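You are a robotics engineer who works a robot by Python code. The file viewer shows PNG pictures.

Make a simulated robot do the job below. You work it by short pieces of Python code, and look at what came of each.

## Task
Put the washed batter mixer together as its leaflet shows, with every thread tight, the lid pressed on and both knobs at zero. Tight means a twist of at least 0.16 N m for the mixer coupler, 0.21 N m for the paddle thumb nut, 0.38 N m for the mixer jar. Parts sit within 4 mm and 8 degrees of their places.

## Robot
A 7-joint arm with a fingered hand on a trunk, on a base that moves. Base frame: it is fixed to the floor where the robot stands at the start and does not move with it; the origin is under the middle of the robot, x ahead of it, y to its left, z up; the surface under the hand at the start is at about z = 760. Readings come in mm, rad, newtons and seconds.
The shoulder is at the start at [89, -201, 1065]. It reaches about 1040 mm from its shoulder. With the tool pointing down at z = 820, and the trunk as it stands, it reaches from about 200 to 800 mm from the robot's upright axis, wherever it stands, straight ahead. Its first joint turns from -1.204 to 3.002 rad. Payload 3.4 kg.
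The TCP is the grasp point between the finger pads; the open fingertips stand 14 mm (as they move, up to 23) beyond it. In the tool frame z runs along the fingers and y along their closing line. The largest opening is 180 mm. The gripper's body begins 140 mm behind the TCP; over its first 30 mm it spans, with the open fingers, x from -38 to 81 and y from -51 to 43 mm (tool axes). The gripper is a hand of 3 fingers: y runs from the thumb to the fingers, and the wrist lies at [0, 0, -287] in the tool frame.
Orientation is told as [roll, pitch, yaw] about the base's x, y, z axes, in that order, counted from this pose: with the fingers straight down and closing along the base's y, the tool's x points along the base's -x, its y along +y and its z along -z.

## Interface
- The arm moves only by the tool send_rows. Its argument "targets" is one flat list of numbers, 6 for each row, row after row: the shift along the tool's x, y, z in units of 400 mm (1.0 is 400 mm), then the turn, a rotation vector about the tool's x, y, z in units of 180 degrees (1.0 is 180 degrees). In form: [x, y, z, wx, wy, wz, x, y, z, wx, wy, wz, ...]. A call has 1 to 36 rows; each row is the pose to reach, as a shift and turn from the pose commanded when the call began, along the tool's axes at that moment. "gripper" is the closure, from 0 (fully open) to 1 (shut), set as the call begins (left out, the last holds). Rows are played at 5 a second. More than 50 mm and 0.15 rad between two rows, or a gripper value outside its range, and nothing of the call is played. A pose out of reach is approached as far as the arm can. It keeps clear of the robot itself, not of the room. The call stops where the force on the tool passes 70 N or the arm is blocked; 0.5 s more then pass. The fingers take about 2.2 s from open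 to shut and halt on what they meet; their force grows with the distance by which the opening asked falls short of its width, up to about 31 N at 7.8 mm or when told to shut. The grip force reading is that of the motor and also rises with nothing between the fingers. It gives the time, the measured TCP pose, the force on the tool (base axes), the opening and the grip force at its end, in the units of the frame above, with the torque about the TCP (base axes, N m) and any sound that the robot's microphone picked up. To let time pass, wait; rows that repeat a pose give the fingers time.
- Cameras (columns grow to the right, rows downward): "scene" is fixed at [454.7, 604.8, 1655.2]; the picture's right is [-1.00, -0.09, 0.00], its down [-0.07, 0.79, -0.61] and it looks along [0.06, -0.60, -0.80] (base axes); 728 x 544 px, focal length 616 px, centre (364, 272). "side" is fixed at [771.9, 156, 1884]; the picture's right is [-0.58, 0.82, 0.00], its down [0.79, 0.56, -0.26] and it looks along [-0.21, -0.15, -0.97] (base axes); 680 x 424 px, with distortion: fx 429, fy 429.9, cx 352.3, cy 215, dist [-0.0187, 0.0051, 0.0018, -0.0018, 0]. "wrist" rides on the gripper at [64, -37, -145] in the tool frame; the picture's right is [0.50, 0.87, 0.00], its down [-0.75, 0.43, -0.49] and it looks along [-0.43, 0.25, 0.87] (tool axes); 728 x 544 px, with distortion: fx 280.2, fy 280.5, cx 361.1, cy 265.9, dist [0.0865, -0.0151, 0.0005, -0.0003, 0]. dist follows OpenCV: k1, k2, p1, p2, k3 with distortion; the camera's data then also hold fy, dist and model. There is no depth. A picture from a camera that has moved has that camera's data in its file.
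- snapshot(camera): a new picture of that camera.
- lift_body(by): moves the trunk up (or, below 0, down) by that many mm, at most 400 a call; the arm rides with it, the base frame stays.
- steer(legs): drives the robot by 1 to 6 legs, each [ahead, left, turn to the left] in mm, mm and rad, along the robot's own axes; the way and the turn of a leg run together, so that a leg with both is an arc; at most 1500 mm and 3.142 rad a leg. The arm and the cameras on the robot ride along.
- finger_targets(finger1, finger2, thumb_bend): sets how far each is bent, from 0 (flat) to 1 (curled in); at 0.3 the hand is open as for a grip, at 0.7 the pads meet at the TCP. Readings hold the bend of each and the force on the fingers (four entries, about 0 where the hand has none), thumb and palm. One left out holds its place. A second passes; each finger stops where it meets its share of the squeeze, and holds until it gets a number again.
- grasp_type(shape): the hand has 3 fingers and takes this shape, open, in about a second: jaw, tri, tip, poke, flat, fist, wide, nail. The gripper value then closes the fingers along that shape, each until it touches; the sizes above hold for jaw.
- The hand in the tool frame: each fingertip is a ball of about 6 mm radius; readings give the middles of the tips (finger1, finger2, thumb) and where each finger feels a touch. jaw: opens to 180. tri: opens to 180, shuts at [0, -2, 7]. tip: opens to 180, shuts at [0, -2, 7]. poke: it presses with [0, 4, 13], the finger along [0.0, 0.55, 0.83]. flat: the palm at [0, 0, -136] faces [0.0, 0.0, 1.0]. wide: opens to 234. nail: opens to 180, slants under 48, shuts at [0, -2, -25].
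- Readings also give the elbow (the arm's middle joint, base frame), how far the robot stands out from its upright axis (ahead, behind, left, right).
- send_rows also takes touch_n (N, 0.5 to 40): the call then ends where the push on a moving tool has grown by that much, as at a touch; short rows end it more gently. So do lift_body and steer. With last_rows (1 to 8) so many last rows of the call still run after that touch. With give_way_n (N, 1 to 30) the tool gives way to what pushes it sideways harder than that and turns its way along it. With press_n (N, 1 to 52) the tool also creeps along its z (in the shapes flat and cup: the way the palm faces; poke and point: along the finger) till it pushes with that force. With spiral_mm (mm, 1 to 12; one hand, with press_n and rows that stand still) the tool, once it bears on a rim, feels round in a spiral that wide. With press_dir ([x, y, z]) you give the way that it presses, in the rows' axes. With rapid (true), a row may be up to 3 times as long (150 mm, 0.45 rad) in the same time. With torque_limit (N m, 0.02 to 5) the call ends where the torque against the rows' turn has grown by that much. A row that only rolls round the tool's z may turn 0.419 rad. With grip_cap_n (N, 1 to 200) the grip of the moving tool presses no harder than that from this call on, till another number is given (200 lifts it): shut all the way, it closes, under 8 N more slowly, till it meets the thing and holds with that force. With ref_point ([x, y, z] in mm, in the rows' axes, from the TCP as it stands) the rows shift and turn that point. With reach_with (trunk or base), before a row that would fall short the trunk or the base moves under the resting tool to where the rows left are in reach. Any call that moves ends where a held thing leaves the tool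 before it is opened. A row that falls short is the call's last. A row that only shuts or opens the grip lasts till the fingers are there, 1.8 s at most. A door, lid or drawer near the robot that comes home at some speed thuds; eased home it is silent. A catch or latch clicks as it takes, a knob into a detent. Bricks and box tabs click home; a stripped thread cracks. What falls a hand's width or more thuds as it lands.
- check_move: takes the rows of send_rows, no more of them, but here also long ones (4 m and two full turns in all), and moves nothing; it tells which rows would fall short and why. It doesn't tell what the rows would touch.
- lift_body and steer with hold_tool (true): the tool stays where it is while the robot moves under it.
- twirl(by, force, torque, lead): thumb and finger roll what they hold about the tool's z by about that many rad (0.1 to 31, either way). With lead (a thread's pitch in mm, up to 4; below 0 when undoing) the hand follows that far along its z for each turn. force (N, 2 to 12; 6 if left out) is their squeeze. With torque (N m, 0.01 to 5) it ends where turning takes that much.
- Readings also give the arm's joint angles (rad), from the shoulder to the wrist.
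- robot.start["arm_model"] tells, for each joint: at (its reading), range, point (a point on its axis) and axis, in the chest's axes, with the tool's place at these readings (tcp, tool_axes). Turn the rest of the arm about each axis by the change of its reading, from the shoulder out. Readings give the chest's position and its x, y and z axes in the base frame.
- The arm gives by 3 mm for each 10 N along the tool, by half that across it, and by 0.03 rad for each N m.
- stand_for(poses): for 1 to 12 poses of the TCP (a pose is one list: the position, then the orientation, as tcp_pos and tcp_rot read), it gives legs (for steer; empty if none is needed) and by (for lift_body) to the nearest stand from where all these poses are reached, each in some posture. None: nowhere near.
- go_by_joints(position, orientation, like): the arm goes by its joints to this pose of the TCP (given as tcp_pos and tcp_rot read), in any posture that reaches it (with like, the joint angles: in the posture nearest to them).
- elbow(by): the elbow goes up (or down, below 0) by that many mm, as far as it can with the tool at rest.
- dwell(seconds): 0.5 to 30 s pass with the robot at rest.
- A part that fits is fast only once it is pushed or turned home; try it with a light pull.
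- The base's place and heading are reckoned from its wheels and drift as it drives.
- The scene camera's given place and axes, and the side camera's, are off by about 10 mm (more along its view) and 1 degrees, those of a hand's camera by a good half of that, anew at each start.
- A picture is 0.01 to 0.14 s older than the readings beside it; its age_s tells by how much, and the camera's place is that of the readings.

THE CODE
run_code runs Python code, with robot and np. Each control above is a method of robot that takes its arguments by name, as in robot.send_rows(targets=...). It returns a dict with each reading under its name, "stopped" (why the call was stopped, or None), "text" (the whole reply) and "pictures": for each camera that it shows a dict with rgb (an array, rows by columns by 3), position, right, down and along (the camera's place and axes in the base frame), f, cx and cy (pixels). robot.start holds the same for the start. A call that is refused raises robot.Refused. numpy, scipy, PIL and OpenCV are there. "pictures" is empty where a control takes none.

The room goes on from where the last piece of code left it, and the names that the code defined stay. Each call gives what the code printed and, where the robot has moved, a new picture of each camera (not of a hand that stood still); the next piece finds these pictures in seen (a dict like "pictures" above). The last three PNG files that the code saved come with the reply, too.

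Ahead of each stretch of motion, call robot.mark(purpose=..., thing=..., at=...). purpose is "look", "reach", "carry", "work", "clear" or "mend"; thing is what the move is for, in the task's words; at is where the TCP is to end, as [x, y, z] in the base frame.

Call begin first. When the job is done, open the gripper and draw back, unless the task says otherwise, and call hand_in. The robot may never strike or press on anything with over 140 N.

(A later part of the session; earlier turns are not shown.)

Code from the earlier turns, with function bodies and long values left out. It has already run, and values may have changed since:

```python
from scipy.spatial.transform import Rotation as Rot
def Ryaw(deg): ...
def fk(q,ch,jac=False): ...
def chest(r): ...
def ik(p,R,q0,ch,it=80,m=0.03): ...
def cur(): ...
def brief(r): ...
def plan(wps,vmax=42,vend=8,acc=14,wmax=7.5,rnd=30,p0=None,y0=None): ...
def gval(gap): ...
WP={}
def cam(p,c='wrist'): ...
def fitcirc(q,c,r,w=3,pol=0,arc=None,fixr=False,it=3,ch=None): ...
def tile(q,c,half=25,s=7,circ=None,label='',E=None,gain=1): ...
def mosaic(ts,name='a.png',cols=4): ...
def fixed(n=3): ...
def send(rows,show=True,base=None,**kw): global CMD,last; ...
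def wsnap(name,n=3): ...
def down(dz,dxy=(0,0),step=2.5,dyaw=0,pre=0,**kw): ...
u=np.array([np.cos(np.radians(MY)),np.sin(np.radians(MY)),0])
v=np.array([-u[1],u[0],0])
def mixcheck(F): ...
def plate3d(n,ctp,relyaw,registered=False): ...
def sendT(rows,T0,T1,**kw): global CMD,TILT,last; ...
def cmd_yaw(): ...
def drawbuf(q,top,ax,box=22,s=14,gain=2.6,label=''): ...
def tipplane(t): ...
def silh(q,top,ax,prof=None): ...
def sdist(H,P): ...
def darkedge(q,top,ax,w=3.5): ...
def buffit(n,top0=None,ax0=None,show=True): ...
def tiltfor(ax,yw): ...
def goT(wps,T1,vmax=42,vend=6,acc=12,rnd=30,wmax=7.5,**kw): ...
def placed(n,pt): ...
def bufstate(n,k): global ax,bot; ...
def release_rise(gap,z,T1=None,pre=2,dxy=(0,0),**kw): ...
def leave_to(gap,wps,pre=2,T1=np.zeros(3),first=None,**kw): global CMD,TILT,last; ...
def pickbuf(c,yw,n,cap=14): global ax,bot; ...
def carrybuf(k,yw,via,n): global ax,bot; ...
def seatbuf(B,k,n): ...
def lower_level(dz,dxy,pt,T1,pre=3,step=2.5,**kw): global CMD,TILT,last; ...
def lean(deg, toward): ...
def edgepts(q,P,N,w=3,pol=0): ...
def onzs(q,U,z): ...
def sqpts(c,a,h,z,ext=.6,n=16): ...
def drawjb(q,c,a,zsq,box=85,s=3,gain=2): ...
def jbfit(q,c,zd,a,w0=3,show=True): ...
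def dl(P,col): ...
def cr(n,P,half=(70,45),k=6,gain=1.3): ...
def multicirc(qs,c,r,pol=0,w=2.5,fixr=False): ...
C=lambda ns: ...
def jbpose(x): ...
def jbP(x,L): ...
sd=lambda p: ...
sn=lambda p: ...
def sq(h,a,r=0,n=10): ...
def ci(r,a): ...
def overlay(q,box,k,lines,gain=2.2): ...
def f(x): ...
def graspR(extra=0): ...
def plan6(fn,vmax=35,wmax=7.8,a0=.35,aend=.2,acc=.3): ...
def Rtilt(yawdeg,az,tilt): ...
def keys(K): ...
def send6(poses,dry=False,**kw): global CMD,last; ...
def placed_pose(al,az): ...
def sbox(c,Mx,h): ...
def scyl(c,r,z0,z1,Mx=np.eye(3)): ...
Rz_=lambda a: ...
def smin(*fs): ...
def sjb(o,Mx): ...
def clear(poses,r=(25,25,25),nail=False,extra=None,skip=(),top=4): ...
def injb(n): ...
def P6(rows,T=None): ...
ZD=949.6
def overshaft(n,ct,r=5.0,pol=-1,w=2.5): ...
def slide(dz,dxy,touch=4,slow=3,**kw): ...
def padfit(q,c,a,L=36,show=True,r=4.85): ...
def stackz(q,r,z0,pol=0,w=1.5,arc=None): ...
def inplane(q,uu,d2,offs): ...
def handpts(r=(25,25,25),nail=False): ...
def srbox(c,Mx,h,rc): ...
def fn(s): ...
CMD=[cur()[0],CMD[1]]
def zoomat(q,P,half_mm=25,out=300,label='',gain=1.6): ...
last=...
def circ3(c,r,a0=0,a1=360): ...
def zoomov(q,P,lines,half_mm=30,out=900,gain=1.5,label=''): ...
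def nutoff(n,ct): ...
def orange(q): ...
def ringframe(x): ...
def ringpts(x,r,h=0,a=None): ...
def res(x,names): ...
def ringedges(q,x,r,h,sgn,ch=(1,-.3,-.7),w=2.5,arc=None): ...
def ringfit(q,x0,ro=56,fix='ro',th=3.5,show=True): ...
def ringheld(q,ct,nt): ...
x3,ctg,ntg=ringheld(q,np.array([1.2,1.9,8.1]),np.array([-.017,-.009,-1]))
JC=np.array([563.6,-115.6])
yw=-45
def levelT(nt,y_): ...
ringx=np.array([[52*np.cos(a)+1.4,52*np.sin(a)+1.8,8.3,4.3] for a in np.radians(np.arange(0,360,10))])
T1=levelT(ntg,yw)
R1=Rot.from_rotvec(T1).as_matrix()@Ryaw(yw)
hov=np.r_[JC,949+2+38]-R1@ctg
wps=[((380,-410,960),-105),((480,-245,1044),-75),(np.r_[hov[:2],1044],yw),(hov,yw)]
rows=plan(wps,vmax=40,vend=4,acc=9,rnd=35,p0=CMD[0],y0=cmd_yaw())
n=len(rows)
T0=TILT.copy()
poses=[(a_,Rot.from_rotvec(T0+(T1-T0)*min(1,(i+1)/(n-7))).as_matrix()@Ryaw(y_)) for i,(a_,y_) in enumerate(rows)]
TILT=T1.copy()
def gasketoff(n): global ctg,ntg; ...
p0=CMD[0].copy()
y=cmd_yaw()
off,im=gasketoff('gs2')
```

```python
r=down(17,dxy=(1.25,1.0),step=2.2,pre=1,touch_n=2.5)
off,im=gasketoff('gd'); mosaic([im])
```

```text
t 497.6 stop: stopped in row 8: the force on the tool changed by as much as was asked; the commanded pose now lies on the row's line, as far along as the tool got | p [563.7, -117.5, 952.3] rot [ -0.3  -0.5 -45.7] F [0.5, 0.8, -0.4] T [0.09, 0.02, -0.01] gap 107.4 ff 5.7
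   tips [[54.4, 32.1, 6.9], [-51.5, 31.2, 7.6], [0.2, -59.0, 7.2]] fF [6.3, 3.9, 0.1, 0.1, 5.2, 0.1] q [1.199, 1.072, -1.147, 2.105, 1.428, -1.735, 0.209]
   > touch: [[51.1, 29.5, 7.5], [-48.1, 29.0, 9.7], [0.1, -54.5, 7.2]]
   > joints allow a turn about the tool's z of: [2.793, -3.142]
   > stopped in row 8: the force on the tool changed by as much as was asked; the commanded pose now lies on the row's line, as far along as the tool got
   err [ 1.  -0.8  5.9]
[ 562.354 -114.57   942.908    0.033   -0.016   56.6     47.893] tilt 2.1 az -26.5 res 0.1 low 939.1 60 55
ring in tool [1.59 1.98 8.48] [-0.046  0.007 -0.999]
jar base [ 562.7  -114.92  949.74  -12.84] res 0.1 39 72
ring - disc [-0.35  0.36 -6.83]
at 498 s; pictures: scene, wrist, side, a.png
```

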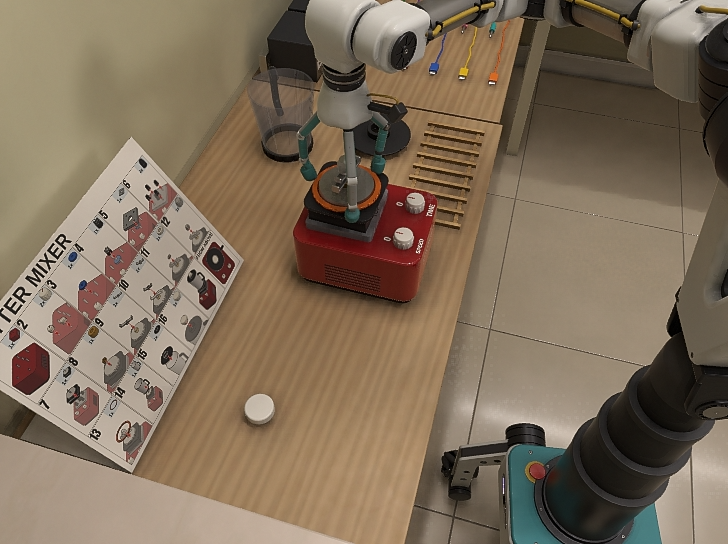

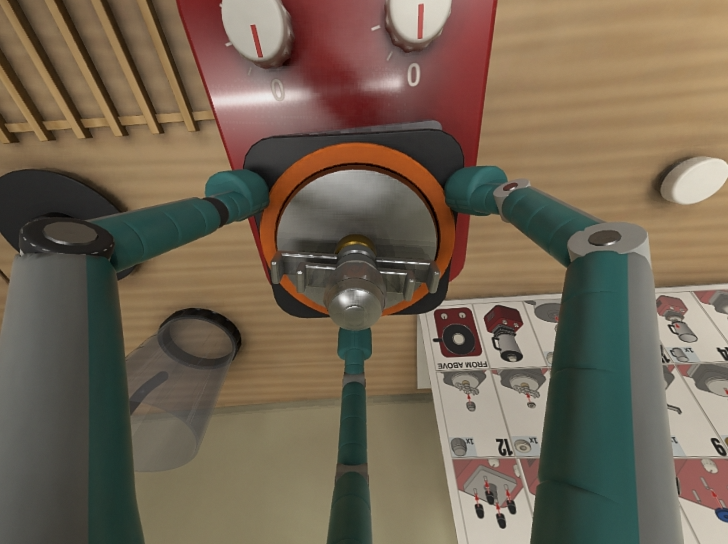

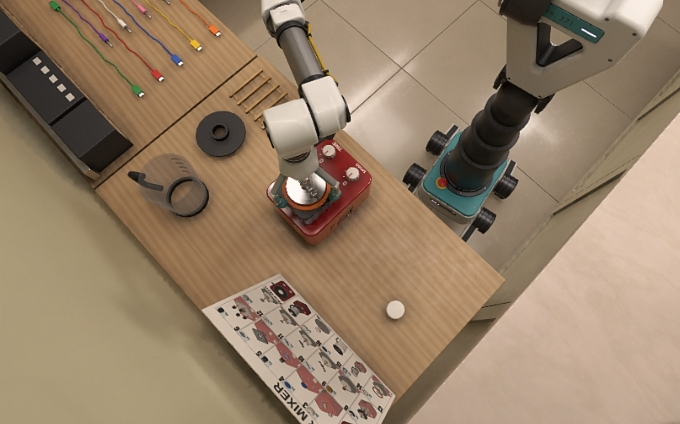

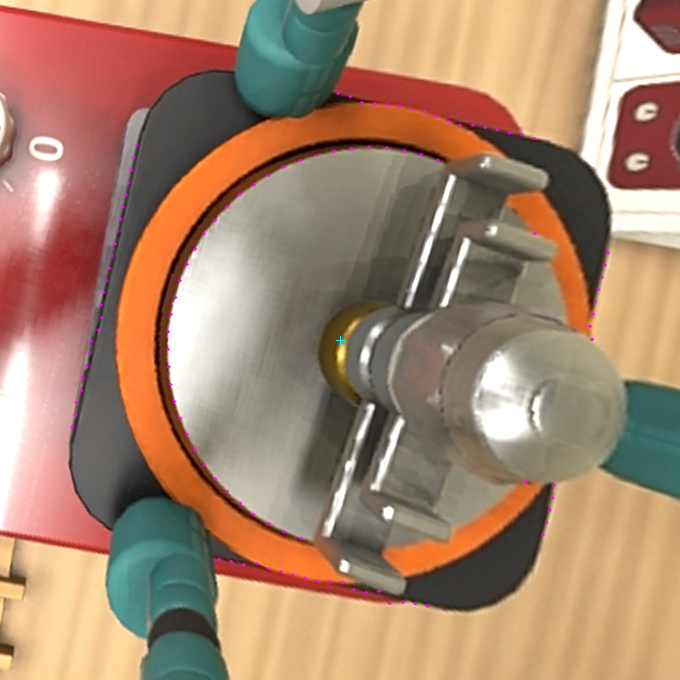

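```python
F=fixed(8)
V={'scene':F['scene'],'side':F['side']}; V.update({n:cam(WP[n]) for n in ('nutr','gs','nuth','nut9')})
jc=np.array([736.5,-414.0])
def jarlines(c,H=150,rt=66.5,rb=54.5,hb=17,ha=-67,z0=759.8):
    d=np.array([np.cos(np.radians(ha)),np.sin(np.radians(ha)),0]); C=np.r_[c[:2],z0]
    return [(circ3(C,rb),(0,255,0)),(circ3(C+[0,0,hb],rb),(0,255,0)),(circ3(C+[0,0,H],rt),(255,0,0)),(np.array([C+d*62+[0,0,H-18],C+d*100+[0,0,H-25],C+d*100+[0,0,75],C+d*58+[0,0,45]]),(0,200,255))]
T=[zoomov(V[n],np.r_[jc,840],jarlines(jc),125,660,1.4,n) for n in V]; mosaic(T,cols=3)
```

```text
at 498 s; pictures: a.png
```

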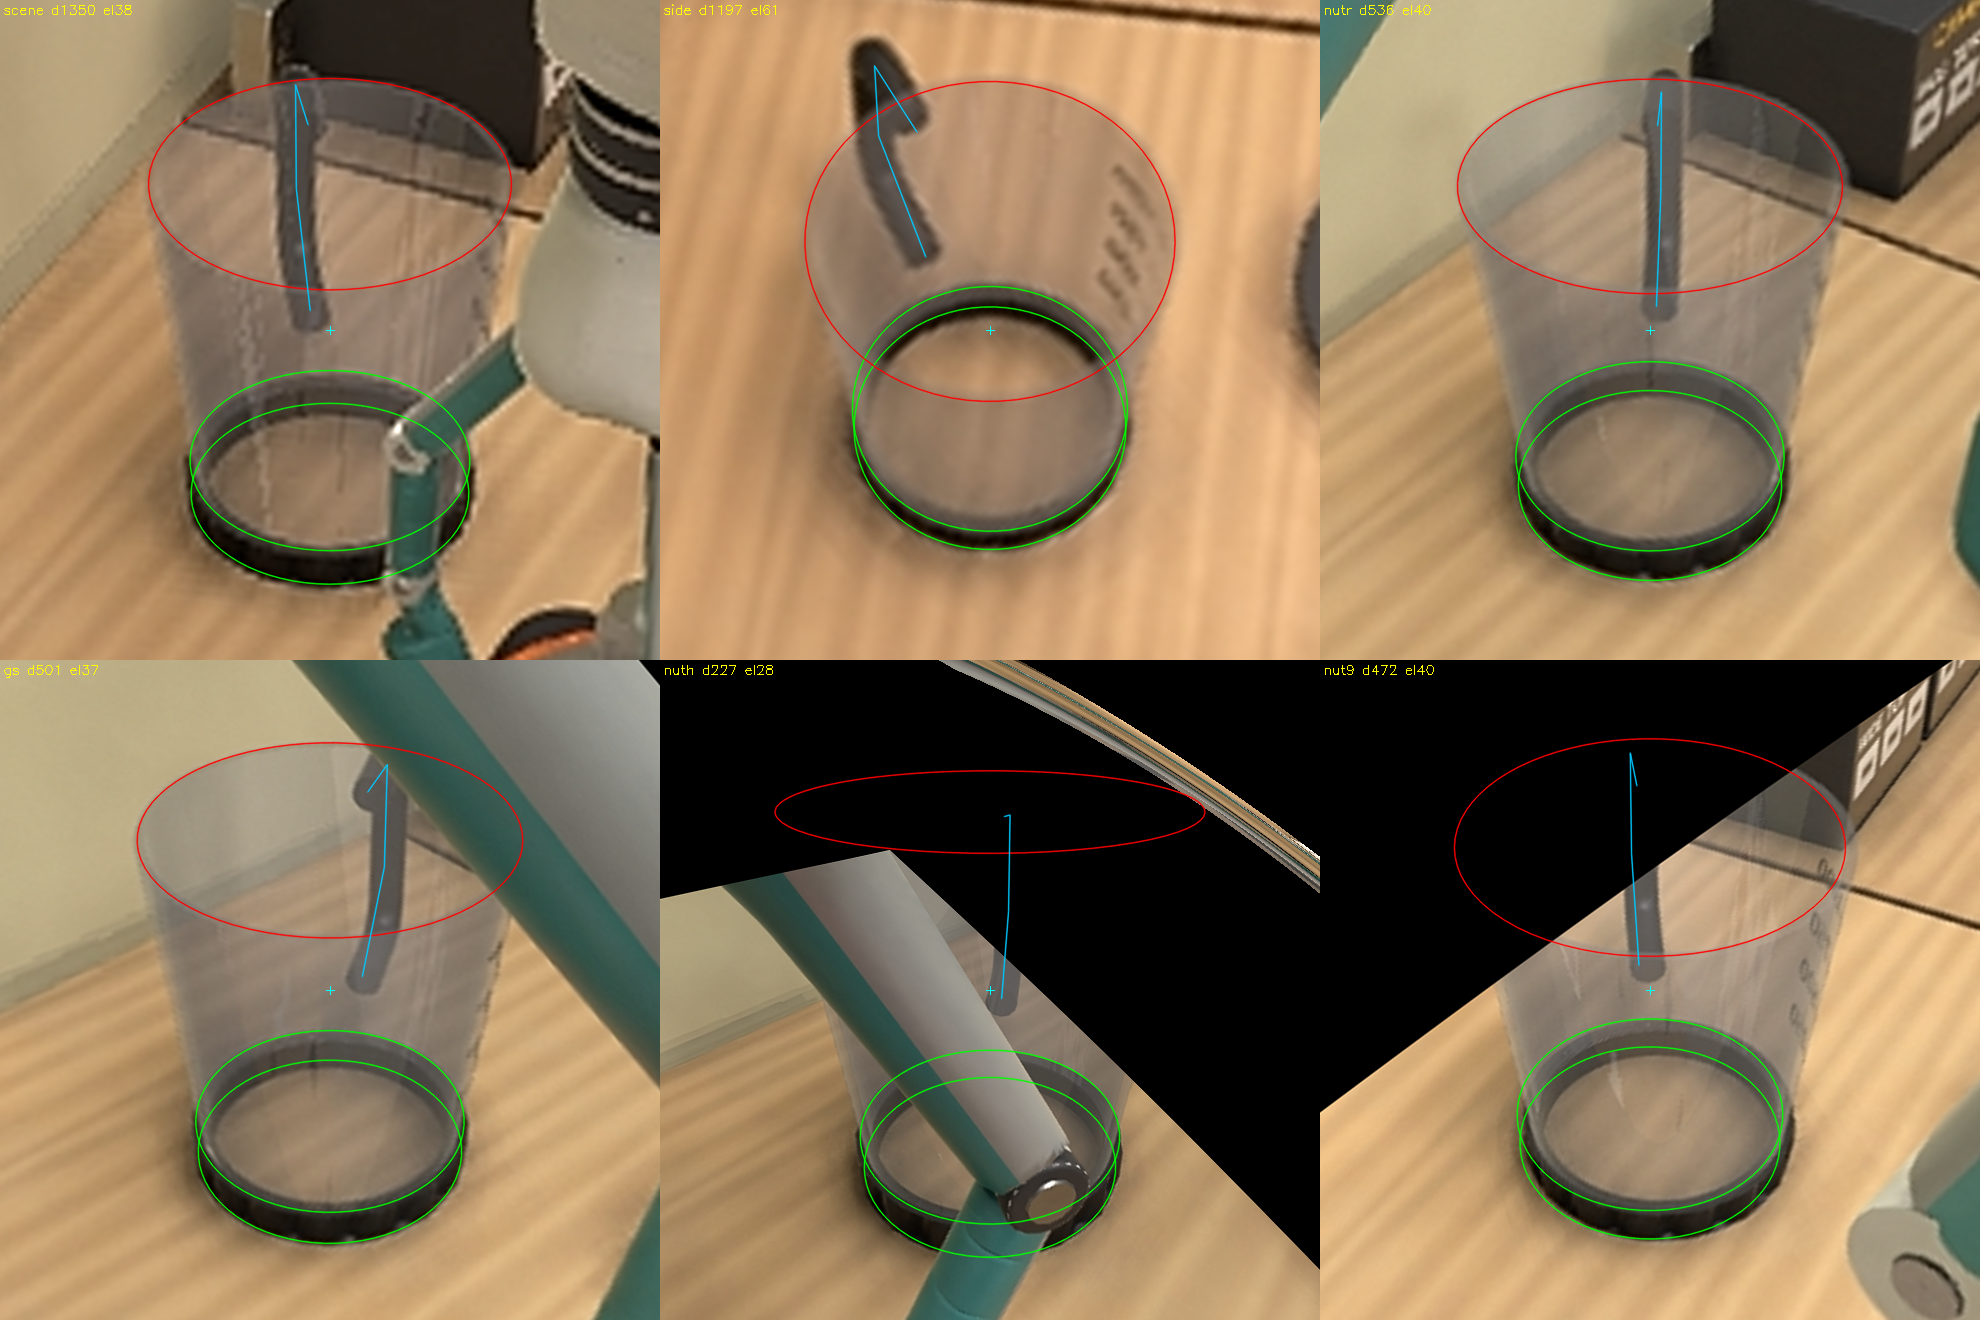

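```python
def pose(p,y_): return [float(p[0]),float(p[1]),float(p[2]),0.,0.,float(np.radians(y_))]
JAR=np.array([736.0,-414.0])
PJ=[pose([*JAR,900],-37),pose([*JAR,945],-37)]; PS=[pose([*JC,1175],60),pose([*JC,1080],90),pose([*JC,1080],-170)]; PL=[pose([538,-458,790],-40),pose([*JC,1150],-40)]; PC=[pose([661,218,780],-40)]
for nm,ps in (('jar',PJ),('jar+spindle',PJ+PS),('+lid',PJ+PS+PL),('+cap',PJ+PS+PL+PC),('spindle',PS)):
    r_=robot.stand_for(poses=ps); print(nm,r_['text'][:300])
am=robot.start['arm_model']; print(am)
print(last['text'])
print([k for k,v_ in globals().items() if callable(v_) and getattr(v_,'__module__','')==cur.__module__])
```

```text
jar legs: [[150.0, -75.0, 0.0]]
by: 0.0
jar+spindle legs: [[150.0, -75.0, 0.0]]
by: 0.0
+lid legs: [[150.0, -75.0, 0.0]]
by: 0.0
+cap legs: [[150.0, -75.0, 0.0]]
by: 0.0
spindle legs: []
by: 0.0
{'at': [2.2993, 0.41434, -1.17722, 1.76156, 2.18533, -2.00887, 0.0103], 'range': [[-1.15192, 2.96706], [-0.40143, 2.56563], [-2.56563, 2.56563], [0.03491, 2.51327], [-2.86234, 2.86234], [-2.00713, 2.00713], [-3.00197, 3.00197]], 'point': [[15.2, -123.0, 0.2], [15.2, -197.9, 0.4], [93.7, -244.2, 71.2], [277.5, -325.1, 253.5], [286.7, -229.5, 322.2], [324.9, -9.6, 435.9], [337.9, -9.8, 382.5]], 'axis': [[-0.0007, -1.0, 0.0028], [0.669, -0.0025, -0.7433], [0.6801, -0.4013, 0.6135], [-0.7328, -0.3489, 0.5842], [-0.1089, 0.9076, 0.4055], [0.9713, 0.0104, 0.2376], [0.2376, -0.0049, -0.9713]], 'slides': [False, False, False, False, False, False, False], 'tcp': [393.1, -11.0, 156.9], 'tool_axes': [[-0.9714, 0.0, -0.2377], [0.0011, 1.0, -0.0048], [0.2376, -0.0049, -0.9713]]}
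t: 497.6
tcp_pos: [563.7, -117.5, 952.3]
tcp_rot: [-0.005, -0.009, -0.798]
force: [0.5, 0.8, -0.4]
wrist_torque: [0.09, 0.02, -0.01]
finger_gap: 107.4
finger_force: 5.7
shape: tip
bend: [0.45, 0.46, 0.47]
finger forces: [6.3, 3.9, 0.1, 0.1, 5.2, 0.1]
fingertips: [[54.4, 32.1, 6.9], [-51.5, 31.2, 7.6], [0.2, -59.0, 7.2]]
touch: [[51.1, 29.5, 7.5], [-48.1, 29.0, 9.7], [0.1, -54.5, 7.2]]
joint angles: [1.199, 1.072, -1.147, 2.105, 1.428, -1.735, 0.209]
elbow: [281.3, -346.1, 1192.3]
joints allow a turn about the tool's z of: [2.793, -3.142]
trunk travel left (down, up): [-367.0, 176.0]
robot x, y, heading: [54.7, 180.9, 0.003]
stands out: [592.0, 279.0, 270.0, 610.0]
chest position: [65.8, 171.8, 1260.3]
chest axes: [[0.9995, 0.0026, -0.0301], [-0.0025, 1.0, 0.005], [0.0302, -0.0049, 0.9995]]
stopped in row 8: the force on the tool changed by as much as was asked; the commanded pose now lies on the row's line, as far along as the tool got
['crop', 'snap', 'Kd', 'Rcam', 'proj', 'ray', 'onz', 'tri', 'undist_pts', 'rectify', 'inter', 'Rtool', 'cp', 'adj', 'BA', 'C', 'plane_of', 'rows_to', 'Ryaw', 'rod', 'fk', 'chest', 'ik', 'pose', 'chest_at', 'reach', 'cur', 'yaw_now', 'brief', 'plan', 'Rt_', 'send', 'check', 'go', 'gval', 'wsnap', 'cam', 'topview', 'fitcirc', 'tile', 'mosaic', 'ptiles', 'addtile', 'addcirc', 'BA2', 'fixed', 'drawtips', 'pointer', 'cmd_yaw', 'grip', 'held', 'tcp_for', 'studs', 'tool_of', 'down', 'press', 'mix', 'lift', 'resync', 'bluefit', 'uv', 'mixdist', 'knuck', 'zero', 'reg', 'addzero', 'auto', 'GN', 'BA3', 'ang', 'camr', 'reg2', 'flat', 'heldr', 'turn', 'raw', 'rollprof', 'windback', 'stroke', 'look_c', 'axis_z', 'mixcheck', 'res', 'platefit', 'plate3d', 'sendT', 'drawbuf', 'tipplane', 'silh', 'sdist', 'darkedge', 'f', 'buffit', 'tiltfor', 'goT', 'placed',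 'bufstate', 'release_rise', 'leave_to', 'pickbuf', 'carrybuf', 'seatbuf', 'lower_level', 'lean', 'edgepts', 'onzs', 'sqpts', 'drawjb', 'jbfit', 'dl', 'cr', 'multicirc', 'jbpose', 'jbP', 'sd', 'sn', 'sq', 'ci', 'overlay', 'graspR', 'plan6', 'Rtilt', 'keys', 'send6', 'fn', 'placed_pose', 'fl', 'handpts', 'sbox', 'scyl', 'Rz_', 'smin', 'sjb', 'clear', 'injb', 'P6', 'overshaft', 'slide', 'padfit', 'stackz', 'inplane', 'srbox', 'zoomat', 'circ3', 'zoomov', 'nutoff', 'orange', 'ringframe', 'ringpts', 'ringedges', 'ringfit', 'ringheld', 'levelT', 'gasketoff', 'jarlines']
at 498 s; pictures: scene, wrist, side
```

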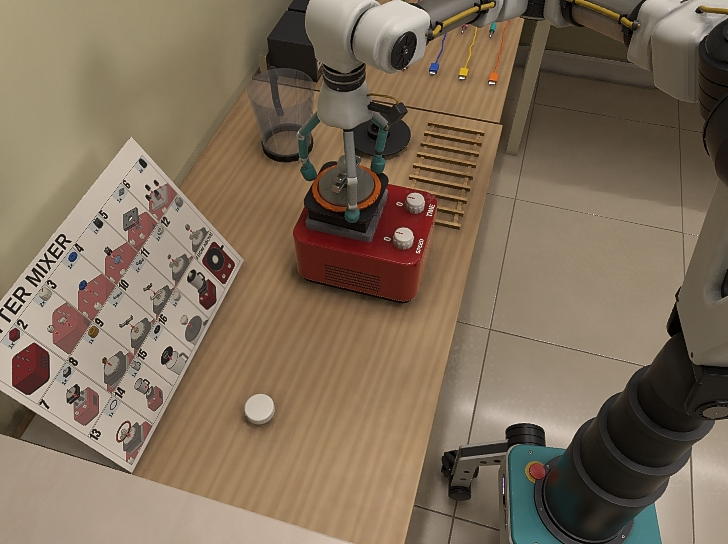

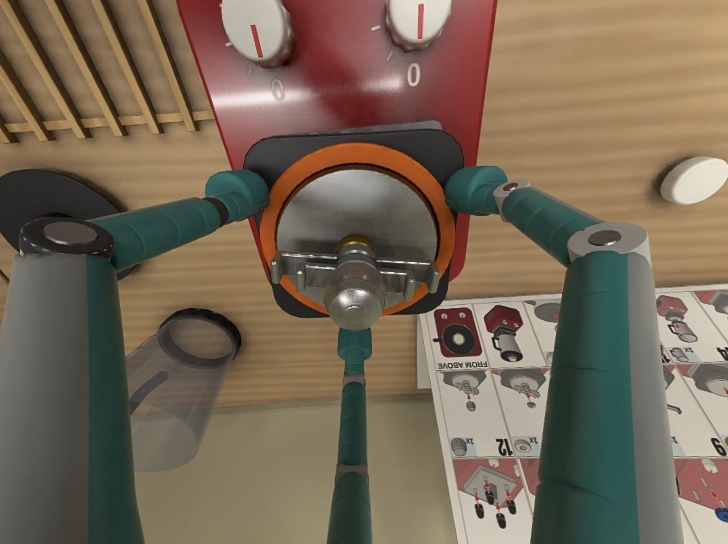

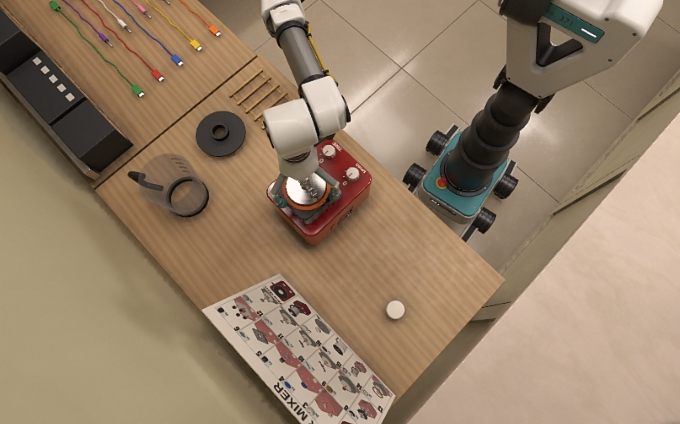

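```python
ch0=chest(last); q0=np.array(last['joint angles']); print(np.round(fk(q0,ch0)[0],1))
def feas(p,y_,ch,m):
    for s_ in (q0,[.9,.8,-.8,1.6,1.4,-1.7,0],[1.3,.5,-1.2,1.0,1.3,-1.4,0],[.6,1.0,-.5,2.0,1.3,-1.9,0]):
        qq,e,ps=ik(np.array(p,float),Ryaw(y_),s_,ch,it=120,m=m)
        if e<1: return qq
    return None
PP={'jar':([*JAR,893],-37),'jarup':([*JAR,960],-37),'mid':([650,-265,1185],-20),'hi':([*JC,1185],-20),'lo':([*JC,1078],-20),'lid':([538,-458,778],-40),'cap':([661,218,778],-40),'capon':([*JC,1150],-20)}
for dx,dy in ((0,-120),(40,-120),(60,-100),(40,-150),(0,-180)):
    for dz in (40,90,130,170):
        ch=(ch0[0]+[dx,dy,dz],ch0[1]); out=[]
        for k,(p_,y_) in PP.items():
            qq=feas(p_,y_,ch,.1); out.append(k+':'+('--' if qq is None else f'{qq[3]:.2f}/{qq[5]:.2f}'))
        print(dx,dy,dz,' '.join(out))
```

```text
[ 559.  -115.3  954.6]
0 -120 40 jar:0.98/-1.52 jarup:1.04/-1.63 mid:1.63/-1.91 hi:1.99/-1.90 lo:2.09/-1.90 lid:1.65/-1.19 cap:0.90/-1.42 capon:2.04/-1.91
0 -120 90 jar:0.89/-1.43 jarup:1.00/-1.55 mid:1.68/-1.91 hi:2.05/-1.91 lo:2.11/-1.83 lid:1.55/-1.11 cap:0.70/-1.31 capon:2.08/-1.91
0 -120 130 jar:0.77/-1.36 jarup:0.94/-1.48 mid:1.71/-1.91 hi:2.08/-1.91 lo:2.10/-1.77 lid:1.46/-1.04 cap:-- capon:2.10/-1.88
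0 -120 170 jar:0.57/-1.28 jarup:0.85/-1.41 mid:1.73/-1.84 hi:2.10/-1.87 lo:2.09/-1.71 lid:1.35/-0.98 cap:-- capon:2.11/-1.82
40 -120 40 jar:1.24/-1.53 jarup:1.29/-1.64 mid:1.79/-1.91 hi:2.12/-1.90 lo:2.22/-1.90 lid:1.77/-1.13 cap:1.15/-1.47 capon:2.17/-1.90
40 -120 90 jar:1.17/-1.44 jarup:1.26/-1.56 mid:1.84/-1.91 hi:2.18/-1.90 lo:2.24/-1.83 lid:1.68/-1.05 cap:1.01/-1.38 capon:2.21/-1.91
40 -120 130 jar:1.10/-1.37 jarup:1.21/-1.48 mid:1.87/-1.91 hi:2.21/-1.91 lo:2.24/-1.77 lid:1.59/-0.99 cap:0.86/-1.29 capon:2.23/-1.87
40 -120 170 jar:0.99/-1.30 jarup:1.15/-1.41 mid:1.89/-1.83 hi:2.23/-1.87 lo:2.22/-1.71 lid:1.48/-0.93 cap:0.61/-1.19 capon:2.24/-1.82
60 -100 40 jar:1.30/-1.52 jarup:1.35/-1.64 mid:1.84/-1.91 hi:2.19/-1.90 lo:2.29/-1.89 lid:1.79/-1.09 cap:1.31/-1.50 capon:2.23/-1.90
60 -100 90 jar:1.23/-1.43 jarup:1.32/-1.55 mid:1.90/-1.91 hi:2.25/-1.90 lo:2.31/-1.82 lid:1.69/-1.01 cap:1.18/-1.41 capon:2.28/-1.90
60 -100 130 jar:1.16/-1.36 jarup:1.27/-1.48 mid:1.93/-1.90 hi:2.28/-1.90 lo:2.30/-1.76 lid:1.60/-0.95 cap:1.06/-1.33 capon:2.30/-1.86
60 -100 170 jar:1.07/-1.29 jarup:1.21/-1.40 mid:1.94/-1.82 hi:2.30/-1.85 lo:2.29/-1.70 lid:1.50/-0.89 cap:0.90/-1.25 capon:2.31/-1.80
40 -150 40 jar:1.31/-1.53 jarup:1.36/-1.65 mid:1.81/-1.91 hi:2.11/-1.89 lo:2.21/-1.90 lid:1.83/-1.15 cap:1.03/-1.45 capon:2.16/-1.90
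40 -150 90 jar:1.24/-1.45 jarup:1.32/-1.56 mid:1.86/-1.91 hi:2.17/-1.90 lo:2.23/-1.84 lid:1.74/-1.07 cap:0.87/-1.35 capon:2.20/-1.90
40 -150 130 jar:1.17/-1.38 jarup:1.28/-1.49 mid:1.89/-1.91 hi:2.20/-1.90 lo:2.23/-1.79 lid:1.65/-1.01 cap:0.69/-1.23 capon:2.22/-1.89
40 -150 170 jar:1.08/-1.31 jarup:1.22/-1.42 mid:1.91/-1.84 hi:2.22/-1.88 lo:2.21/-1.73 lid:1.55/-0.94 cap:-- capon:2.23/-1.83
0 -180 40 jar:1.13/-1.54 jarup:1.19/-1.65 mid:1.67/-1.91 hi:1.97/-1.89 lo:2.07/-1.91 lid:1.77/-1.22 cap:-- capon:2.01/-1.90
0 -180 90 jar:1.06/-1.45 jarup:1.15/-1.57 mid:1.72/-1.91 hi:2.03/-1.90 lo:2.08/-1.85 lid:1.67/-1.14 cap:-- capon:2.05/-1.91
0 -180 130 jar:0.97/-1.38 jarup:1.10/-1.50 mid:1.75/-1.91 hi:2.06/-1.91 lo:2.08/-1.80 lid:1.58/-1.07 cap:-- capon:2.07/-1.89
0 -180 170 jar:0.85/-1.31 jarup:1.03/-1.43 mid:1.77/-1.85 hi:2.07/-1.89 lo:2.06/-1.74 lid:1.47/-1.01 cap:-- capon:2.08/-1.84
at 498 s; pictures: none, as the robot has not moved
```

```python
robot.mark(purpose="clear",thing="gasket",at=[563.7,-117.5,1098])
p0=CMD[0].copy(); y=cmd_yaw()
r=send([(p0+[0,0,z],y) for z in (.5,1.5,5)],gripper=float(gval(158)))
last=robot.lift_body(by=140); brief(last); print(last['chest position'],last['chest axes'],last['trunk travel left (down, up)']); CMD=list(cur())
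wsnap('gr'); q=cam(WP['gr']); xj,im=jbfit(q,JC,ZD,-12.5); x=ringfit(q,np.r_[xj[:2],xj[2]-12,0,0],56.6); print('ring - disc',np.round(x[:3]-xj[:3],2))
F=fixed(8); mosaic([im,zoomat(F['scene'],np.r_[JC,945.],85,680,gain=1.6)])
```

```text
t 498.8 stop: None | p [561.9, -117.5, 957.5] rot [ -0.6  -0.9 -45.7] F [-0.3, 0.6, -0.5] T [0.0, 0.01, 0.0] gap 154.1 ff 0.1
   tips [[71.5, 41.7, 8.0], [-71.1, 41.1, 7.8], [-0.2, -80.9, 6.9]] fF [0.0, 0.1, 0.0, 0.0, 0.1, 0.1] q [1.208, 1.066, -1.145, 2.108, 1.431, -1.751, 0.216]
   > joints allow a turn about the tool's z of: [2.793, -3.142]
   err [-1.8  0.   0.2]
t 501.0 stop: None | p [562.6, -119.0, 1095.4] rot [ -0.7  -0.9 -45.6] F [1.2, 0.1, -0.4] T [-0.02, 0.0, -0.02] gap 160.2 ff 0.1
   tips [[74.2, 42.8, 7.7], [-74.0, 43.0, 7.6], [0.3, -85.9, 6.9]] fF [0.0, 0.0, 0.0, 0.0, 0.0, 0.0] q [0.988, 0.983, -0.901, 2.075, 1.351, -1.878, 0.18]
[58.0, 170.1, 1401.0] [[1.0, 0.0025, -0.0032], [-0.0025, 1.0, 0.0048], [0.0032, -0.0048, 1.0]] [-507.0, 36.0]
jar base [ 564.21 -115.99  949.53  -12.72] res 0.13 56 95
[ 563.354 -116.061  940.518   -0.004    0.006   56.6     48.233] tilt 0.4 az 122.1 res 0.19 low 938.4 90 90
ring - disc [-0.85 -0.07 -9.01]
at 501 s; pictures: scene, wrist, side, a.png
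```

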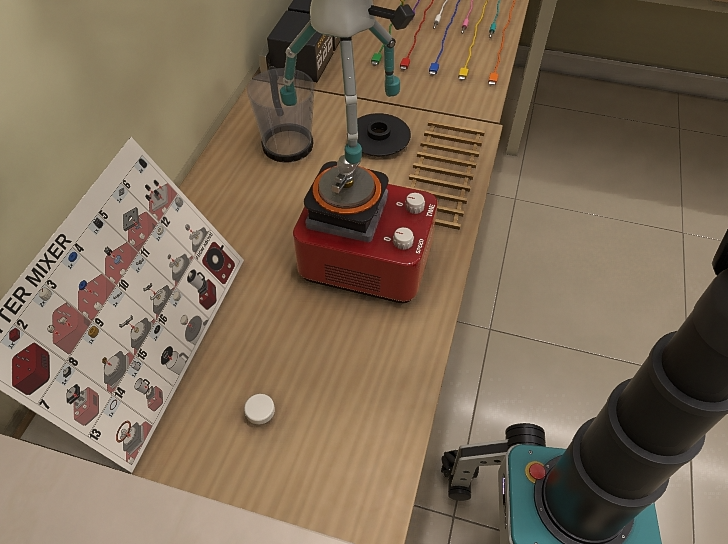

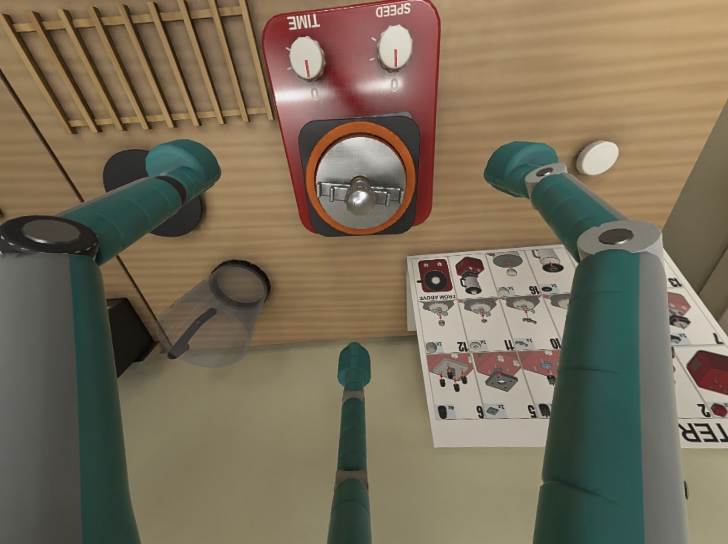

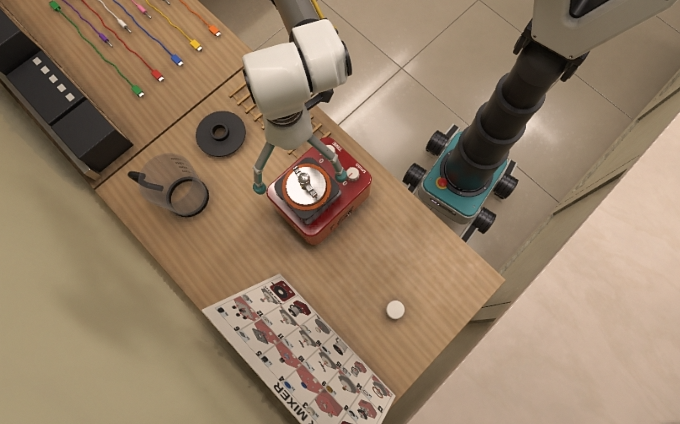

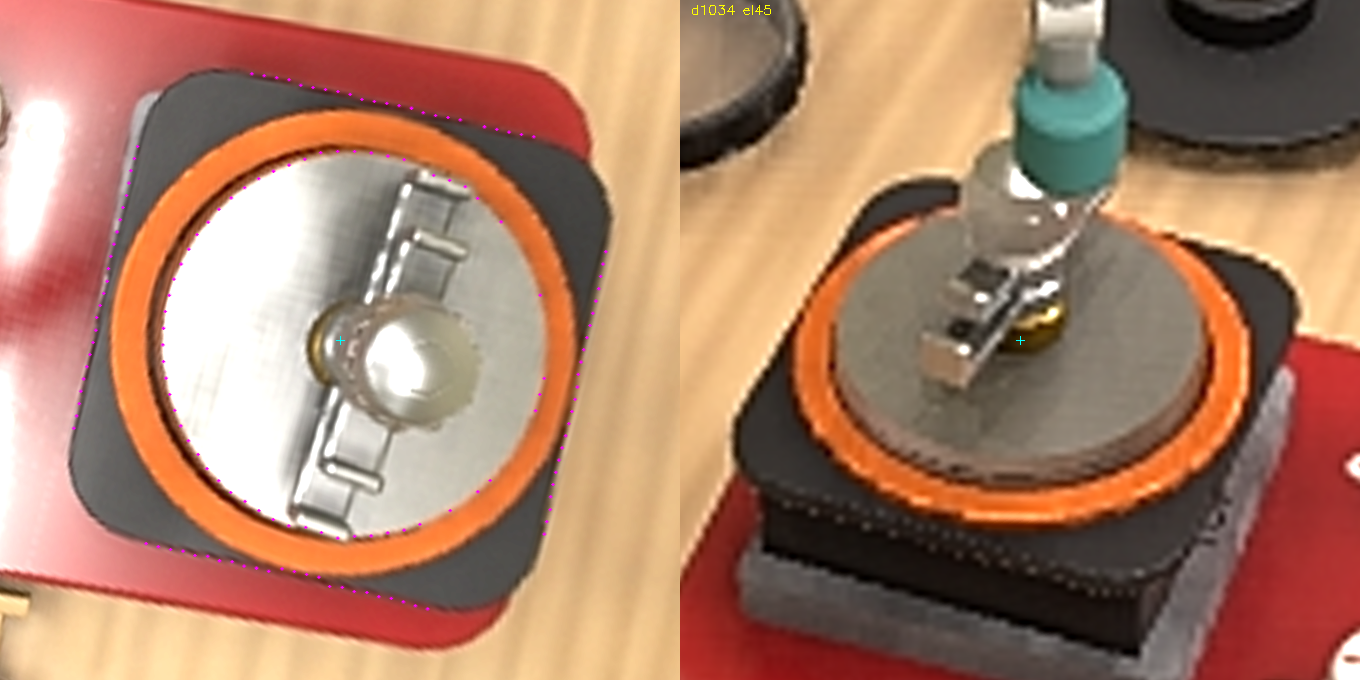

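```python
robot.mark(purpose="reach",thing="mixer jar",at=[736,-414,940])
last=robot.steer(legs=[[52,-115,0]]); brief(last); print(last['robot x, y, heading'],last['chest position']); CMD=list(cur())
wsnap('js0'); q=cam(WP['js0']); xj,im=jbfit(q,JC,ZD,-12.5,w0=6)
mosaic([im,zoomov(q,np.r_[JAR,840],jarlines(JAR,rt=67,rb=56,hb=16),125,680,1.4)])
```

```text
t 502.9 stop: None | p [614.2, -233.4, 1095.7] rot [ -0.6  -0.9 -45.6] F [-0.3, -0.4, 0.3] T [0.03, -0.02, 0.01] gap 160.2 ff 0.1
   tips [[74.2, 42.8, 7.7], [-74.0, 43.0, 7.6], [0.3, -85.9, 6.9]] fF [0.0, 0.0, 0.1, 0.0, 0.1, 0.0] q [0.988, 0.984, -0.899, 2.077, 1.353, -1.878, 0.178]
[106.7, 59.5, 0.004] [109.2, 54.3, 1401.0]
jar base [ 563.72 -115.15  948.57  -12.17] res 0.11 60 58
at 503 s; pictures: scene, wrist, side, a.png
```

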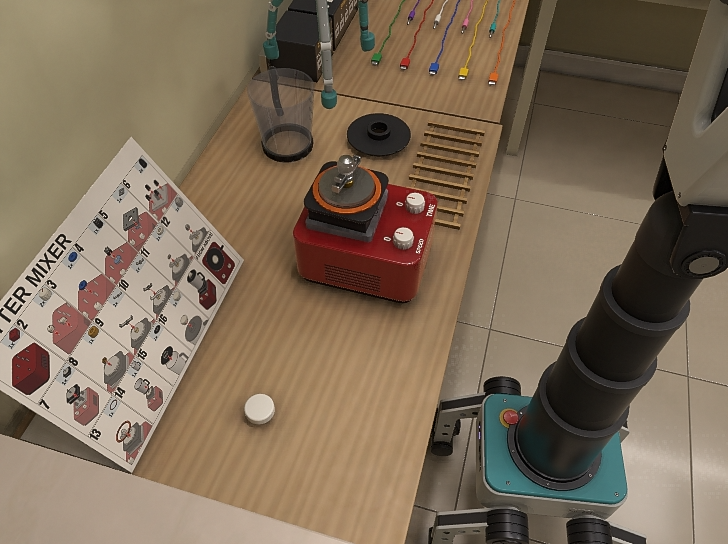

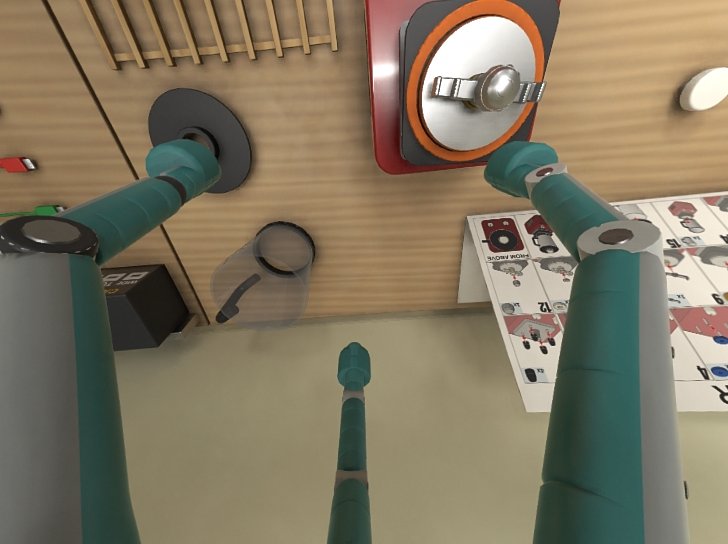

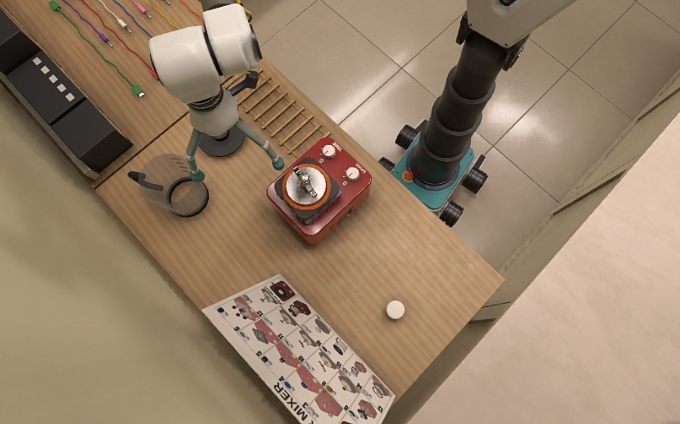

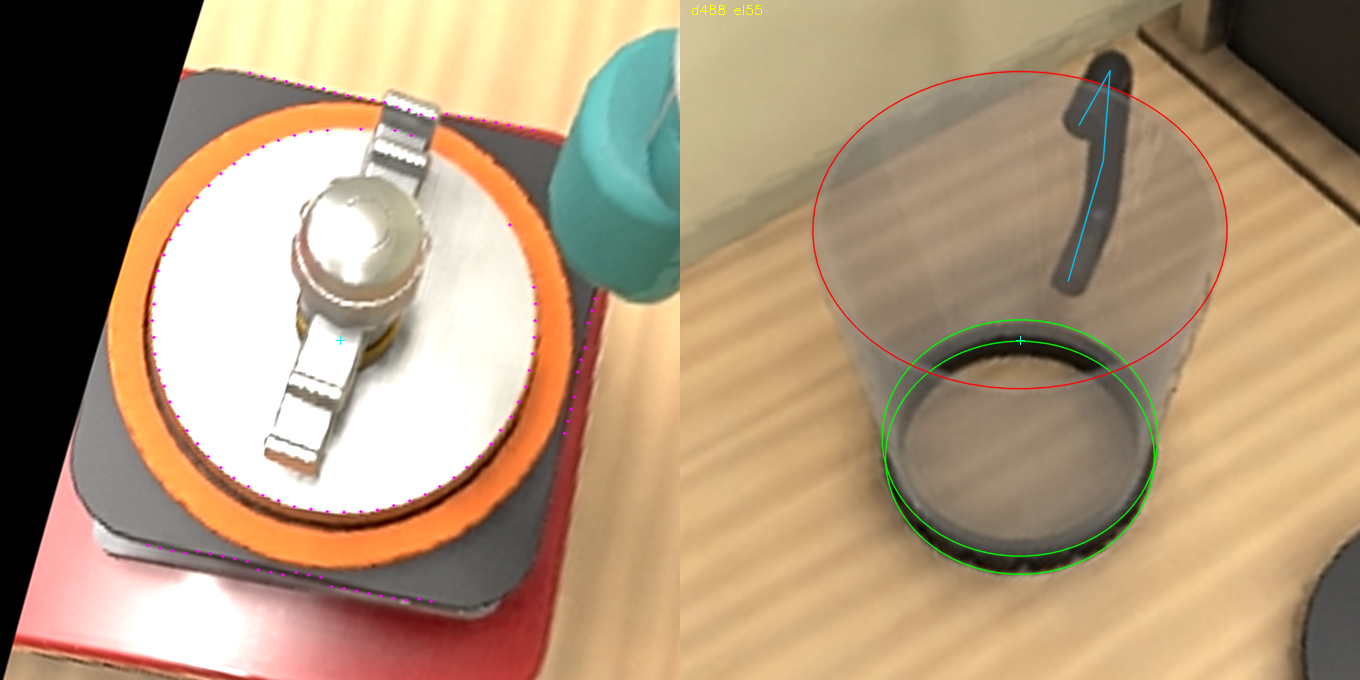

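```python
r=goT([(np.r_[JAR,1010]+[-8,12,0],-38),(np.r_[JAR,938],-37)],np.zeros(3),rnd=60)
wsnap('jh'); q=cam(WP['jh'])
mosaic([zoomov(q,np.r_[JAR,880],jarlines(JAR,rt=67,rb=56,hb=16),110,1100,1.4)])
```

```text
t 505.5 stop: None | p [734.8, -414.6, 938.3] rot [ -0.1  -0.1 -37.2] F [-0.2, 0.0, -0.2] T [-0.02, 0.0, 0.01] gap 160.2 ff 0.0
   tips [[74.2, 42.8, 7.7], [-74.0, 43.0, 7.6], [0.3, -85.9, 6.9]] fF [0.0, 0.0, 0.0, 0.0, 0.0, 0.0] q [0.988, 0.853, -1.031, 1.215, 1.189, -1.51, -0.648]
   > joints allow a turn about the tool's z of: [4.363, -2.269]
   err [-1.2 -0.6  0.3]
at 506 s; pictures: scene, wrist, side, a.png
```

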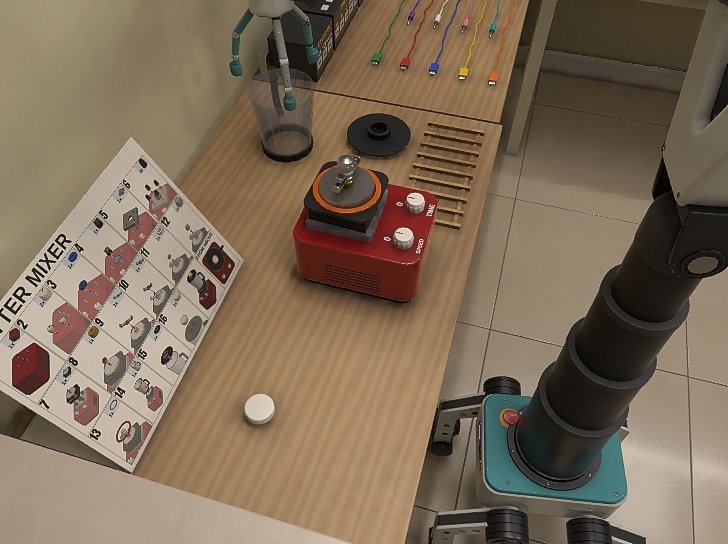

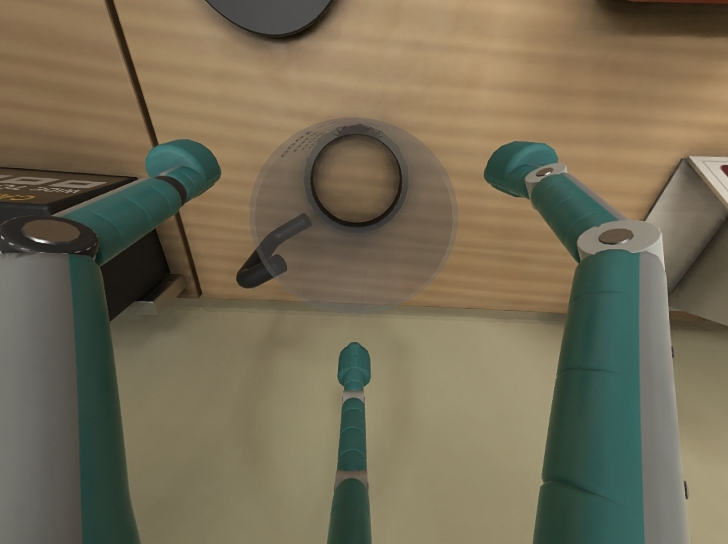

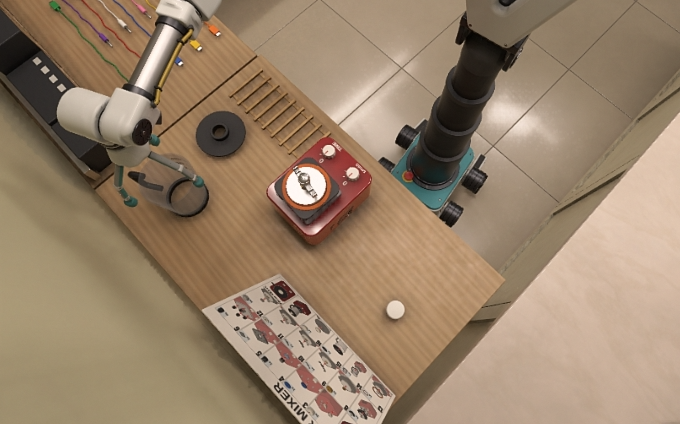

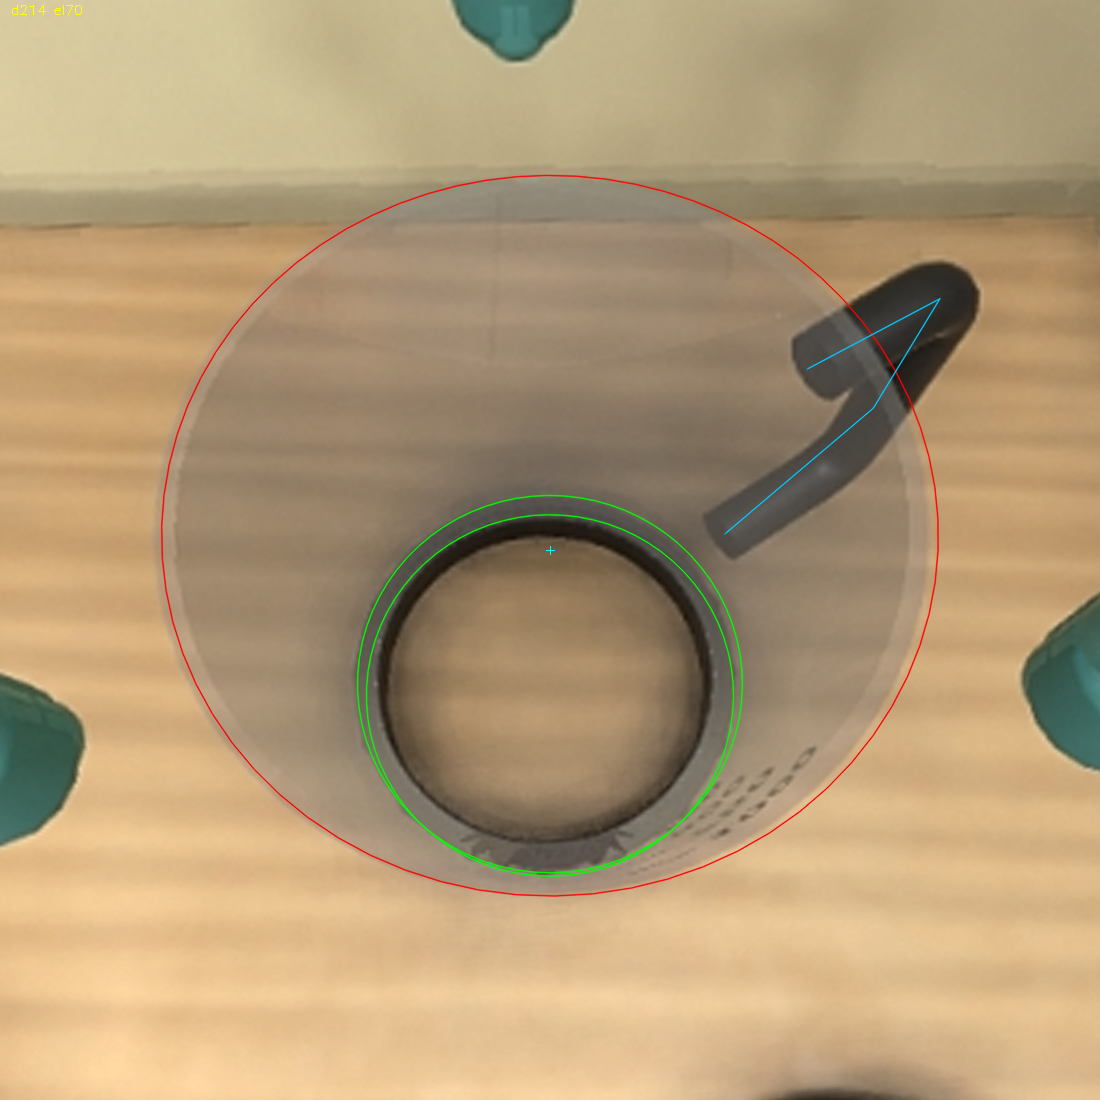

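```python
c1,r1,E1,e_1=fitcirc(q,np.r_[JAR+[0,1.2],909.8],67,w=1.6,pol=0); print('rim',np.round(c1,2),round(r1,2),e_1,len(E1))
c2,r2,E2,e_2=fitcirc(q,np.r_[JAR+[0,1.2],759.8],47.5,w=3,pol=1,arc=[-80,70]); print('bore',np.round(c2,2),round(r2,2),e_2,len(E2))
c3,r3,E3,e_3=fitcirc(q,np.r_[JAR+[0,1.2],759.8],47.5,w=3,pol=1); print('bore all',np.round(c3,2),round(r3,2),e_3,len(E3))
mosaic([tile(q,c1,75,6,[(c1,r1)],'rim',E1,gain=1.5),tile(q,c3,75,6,[(c3,r3)],'bore',E3,gain=1.5)])
print(q['tcp'][0],CMD[0])
```

```text
rim [ 736.27 -412.6   909.8 ] 66.82 0.0923733331145371 59
bore [ 736.59 -412.62  759.8 ] 48.08 0.0936134884022728 38
bore all [ 737.18 -412.71  759.8 ] 47.68 0.2840441254110715 71
[ 735.96990097 -412.9511346   937.2074116 ] [ 736. -414.  938.]
at 506 s; pictures: a.png
```

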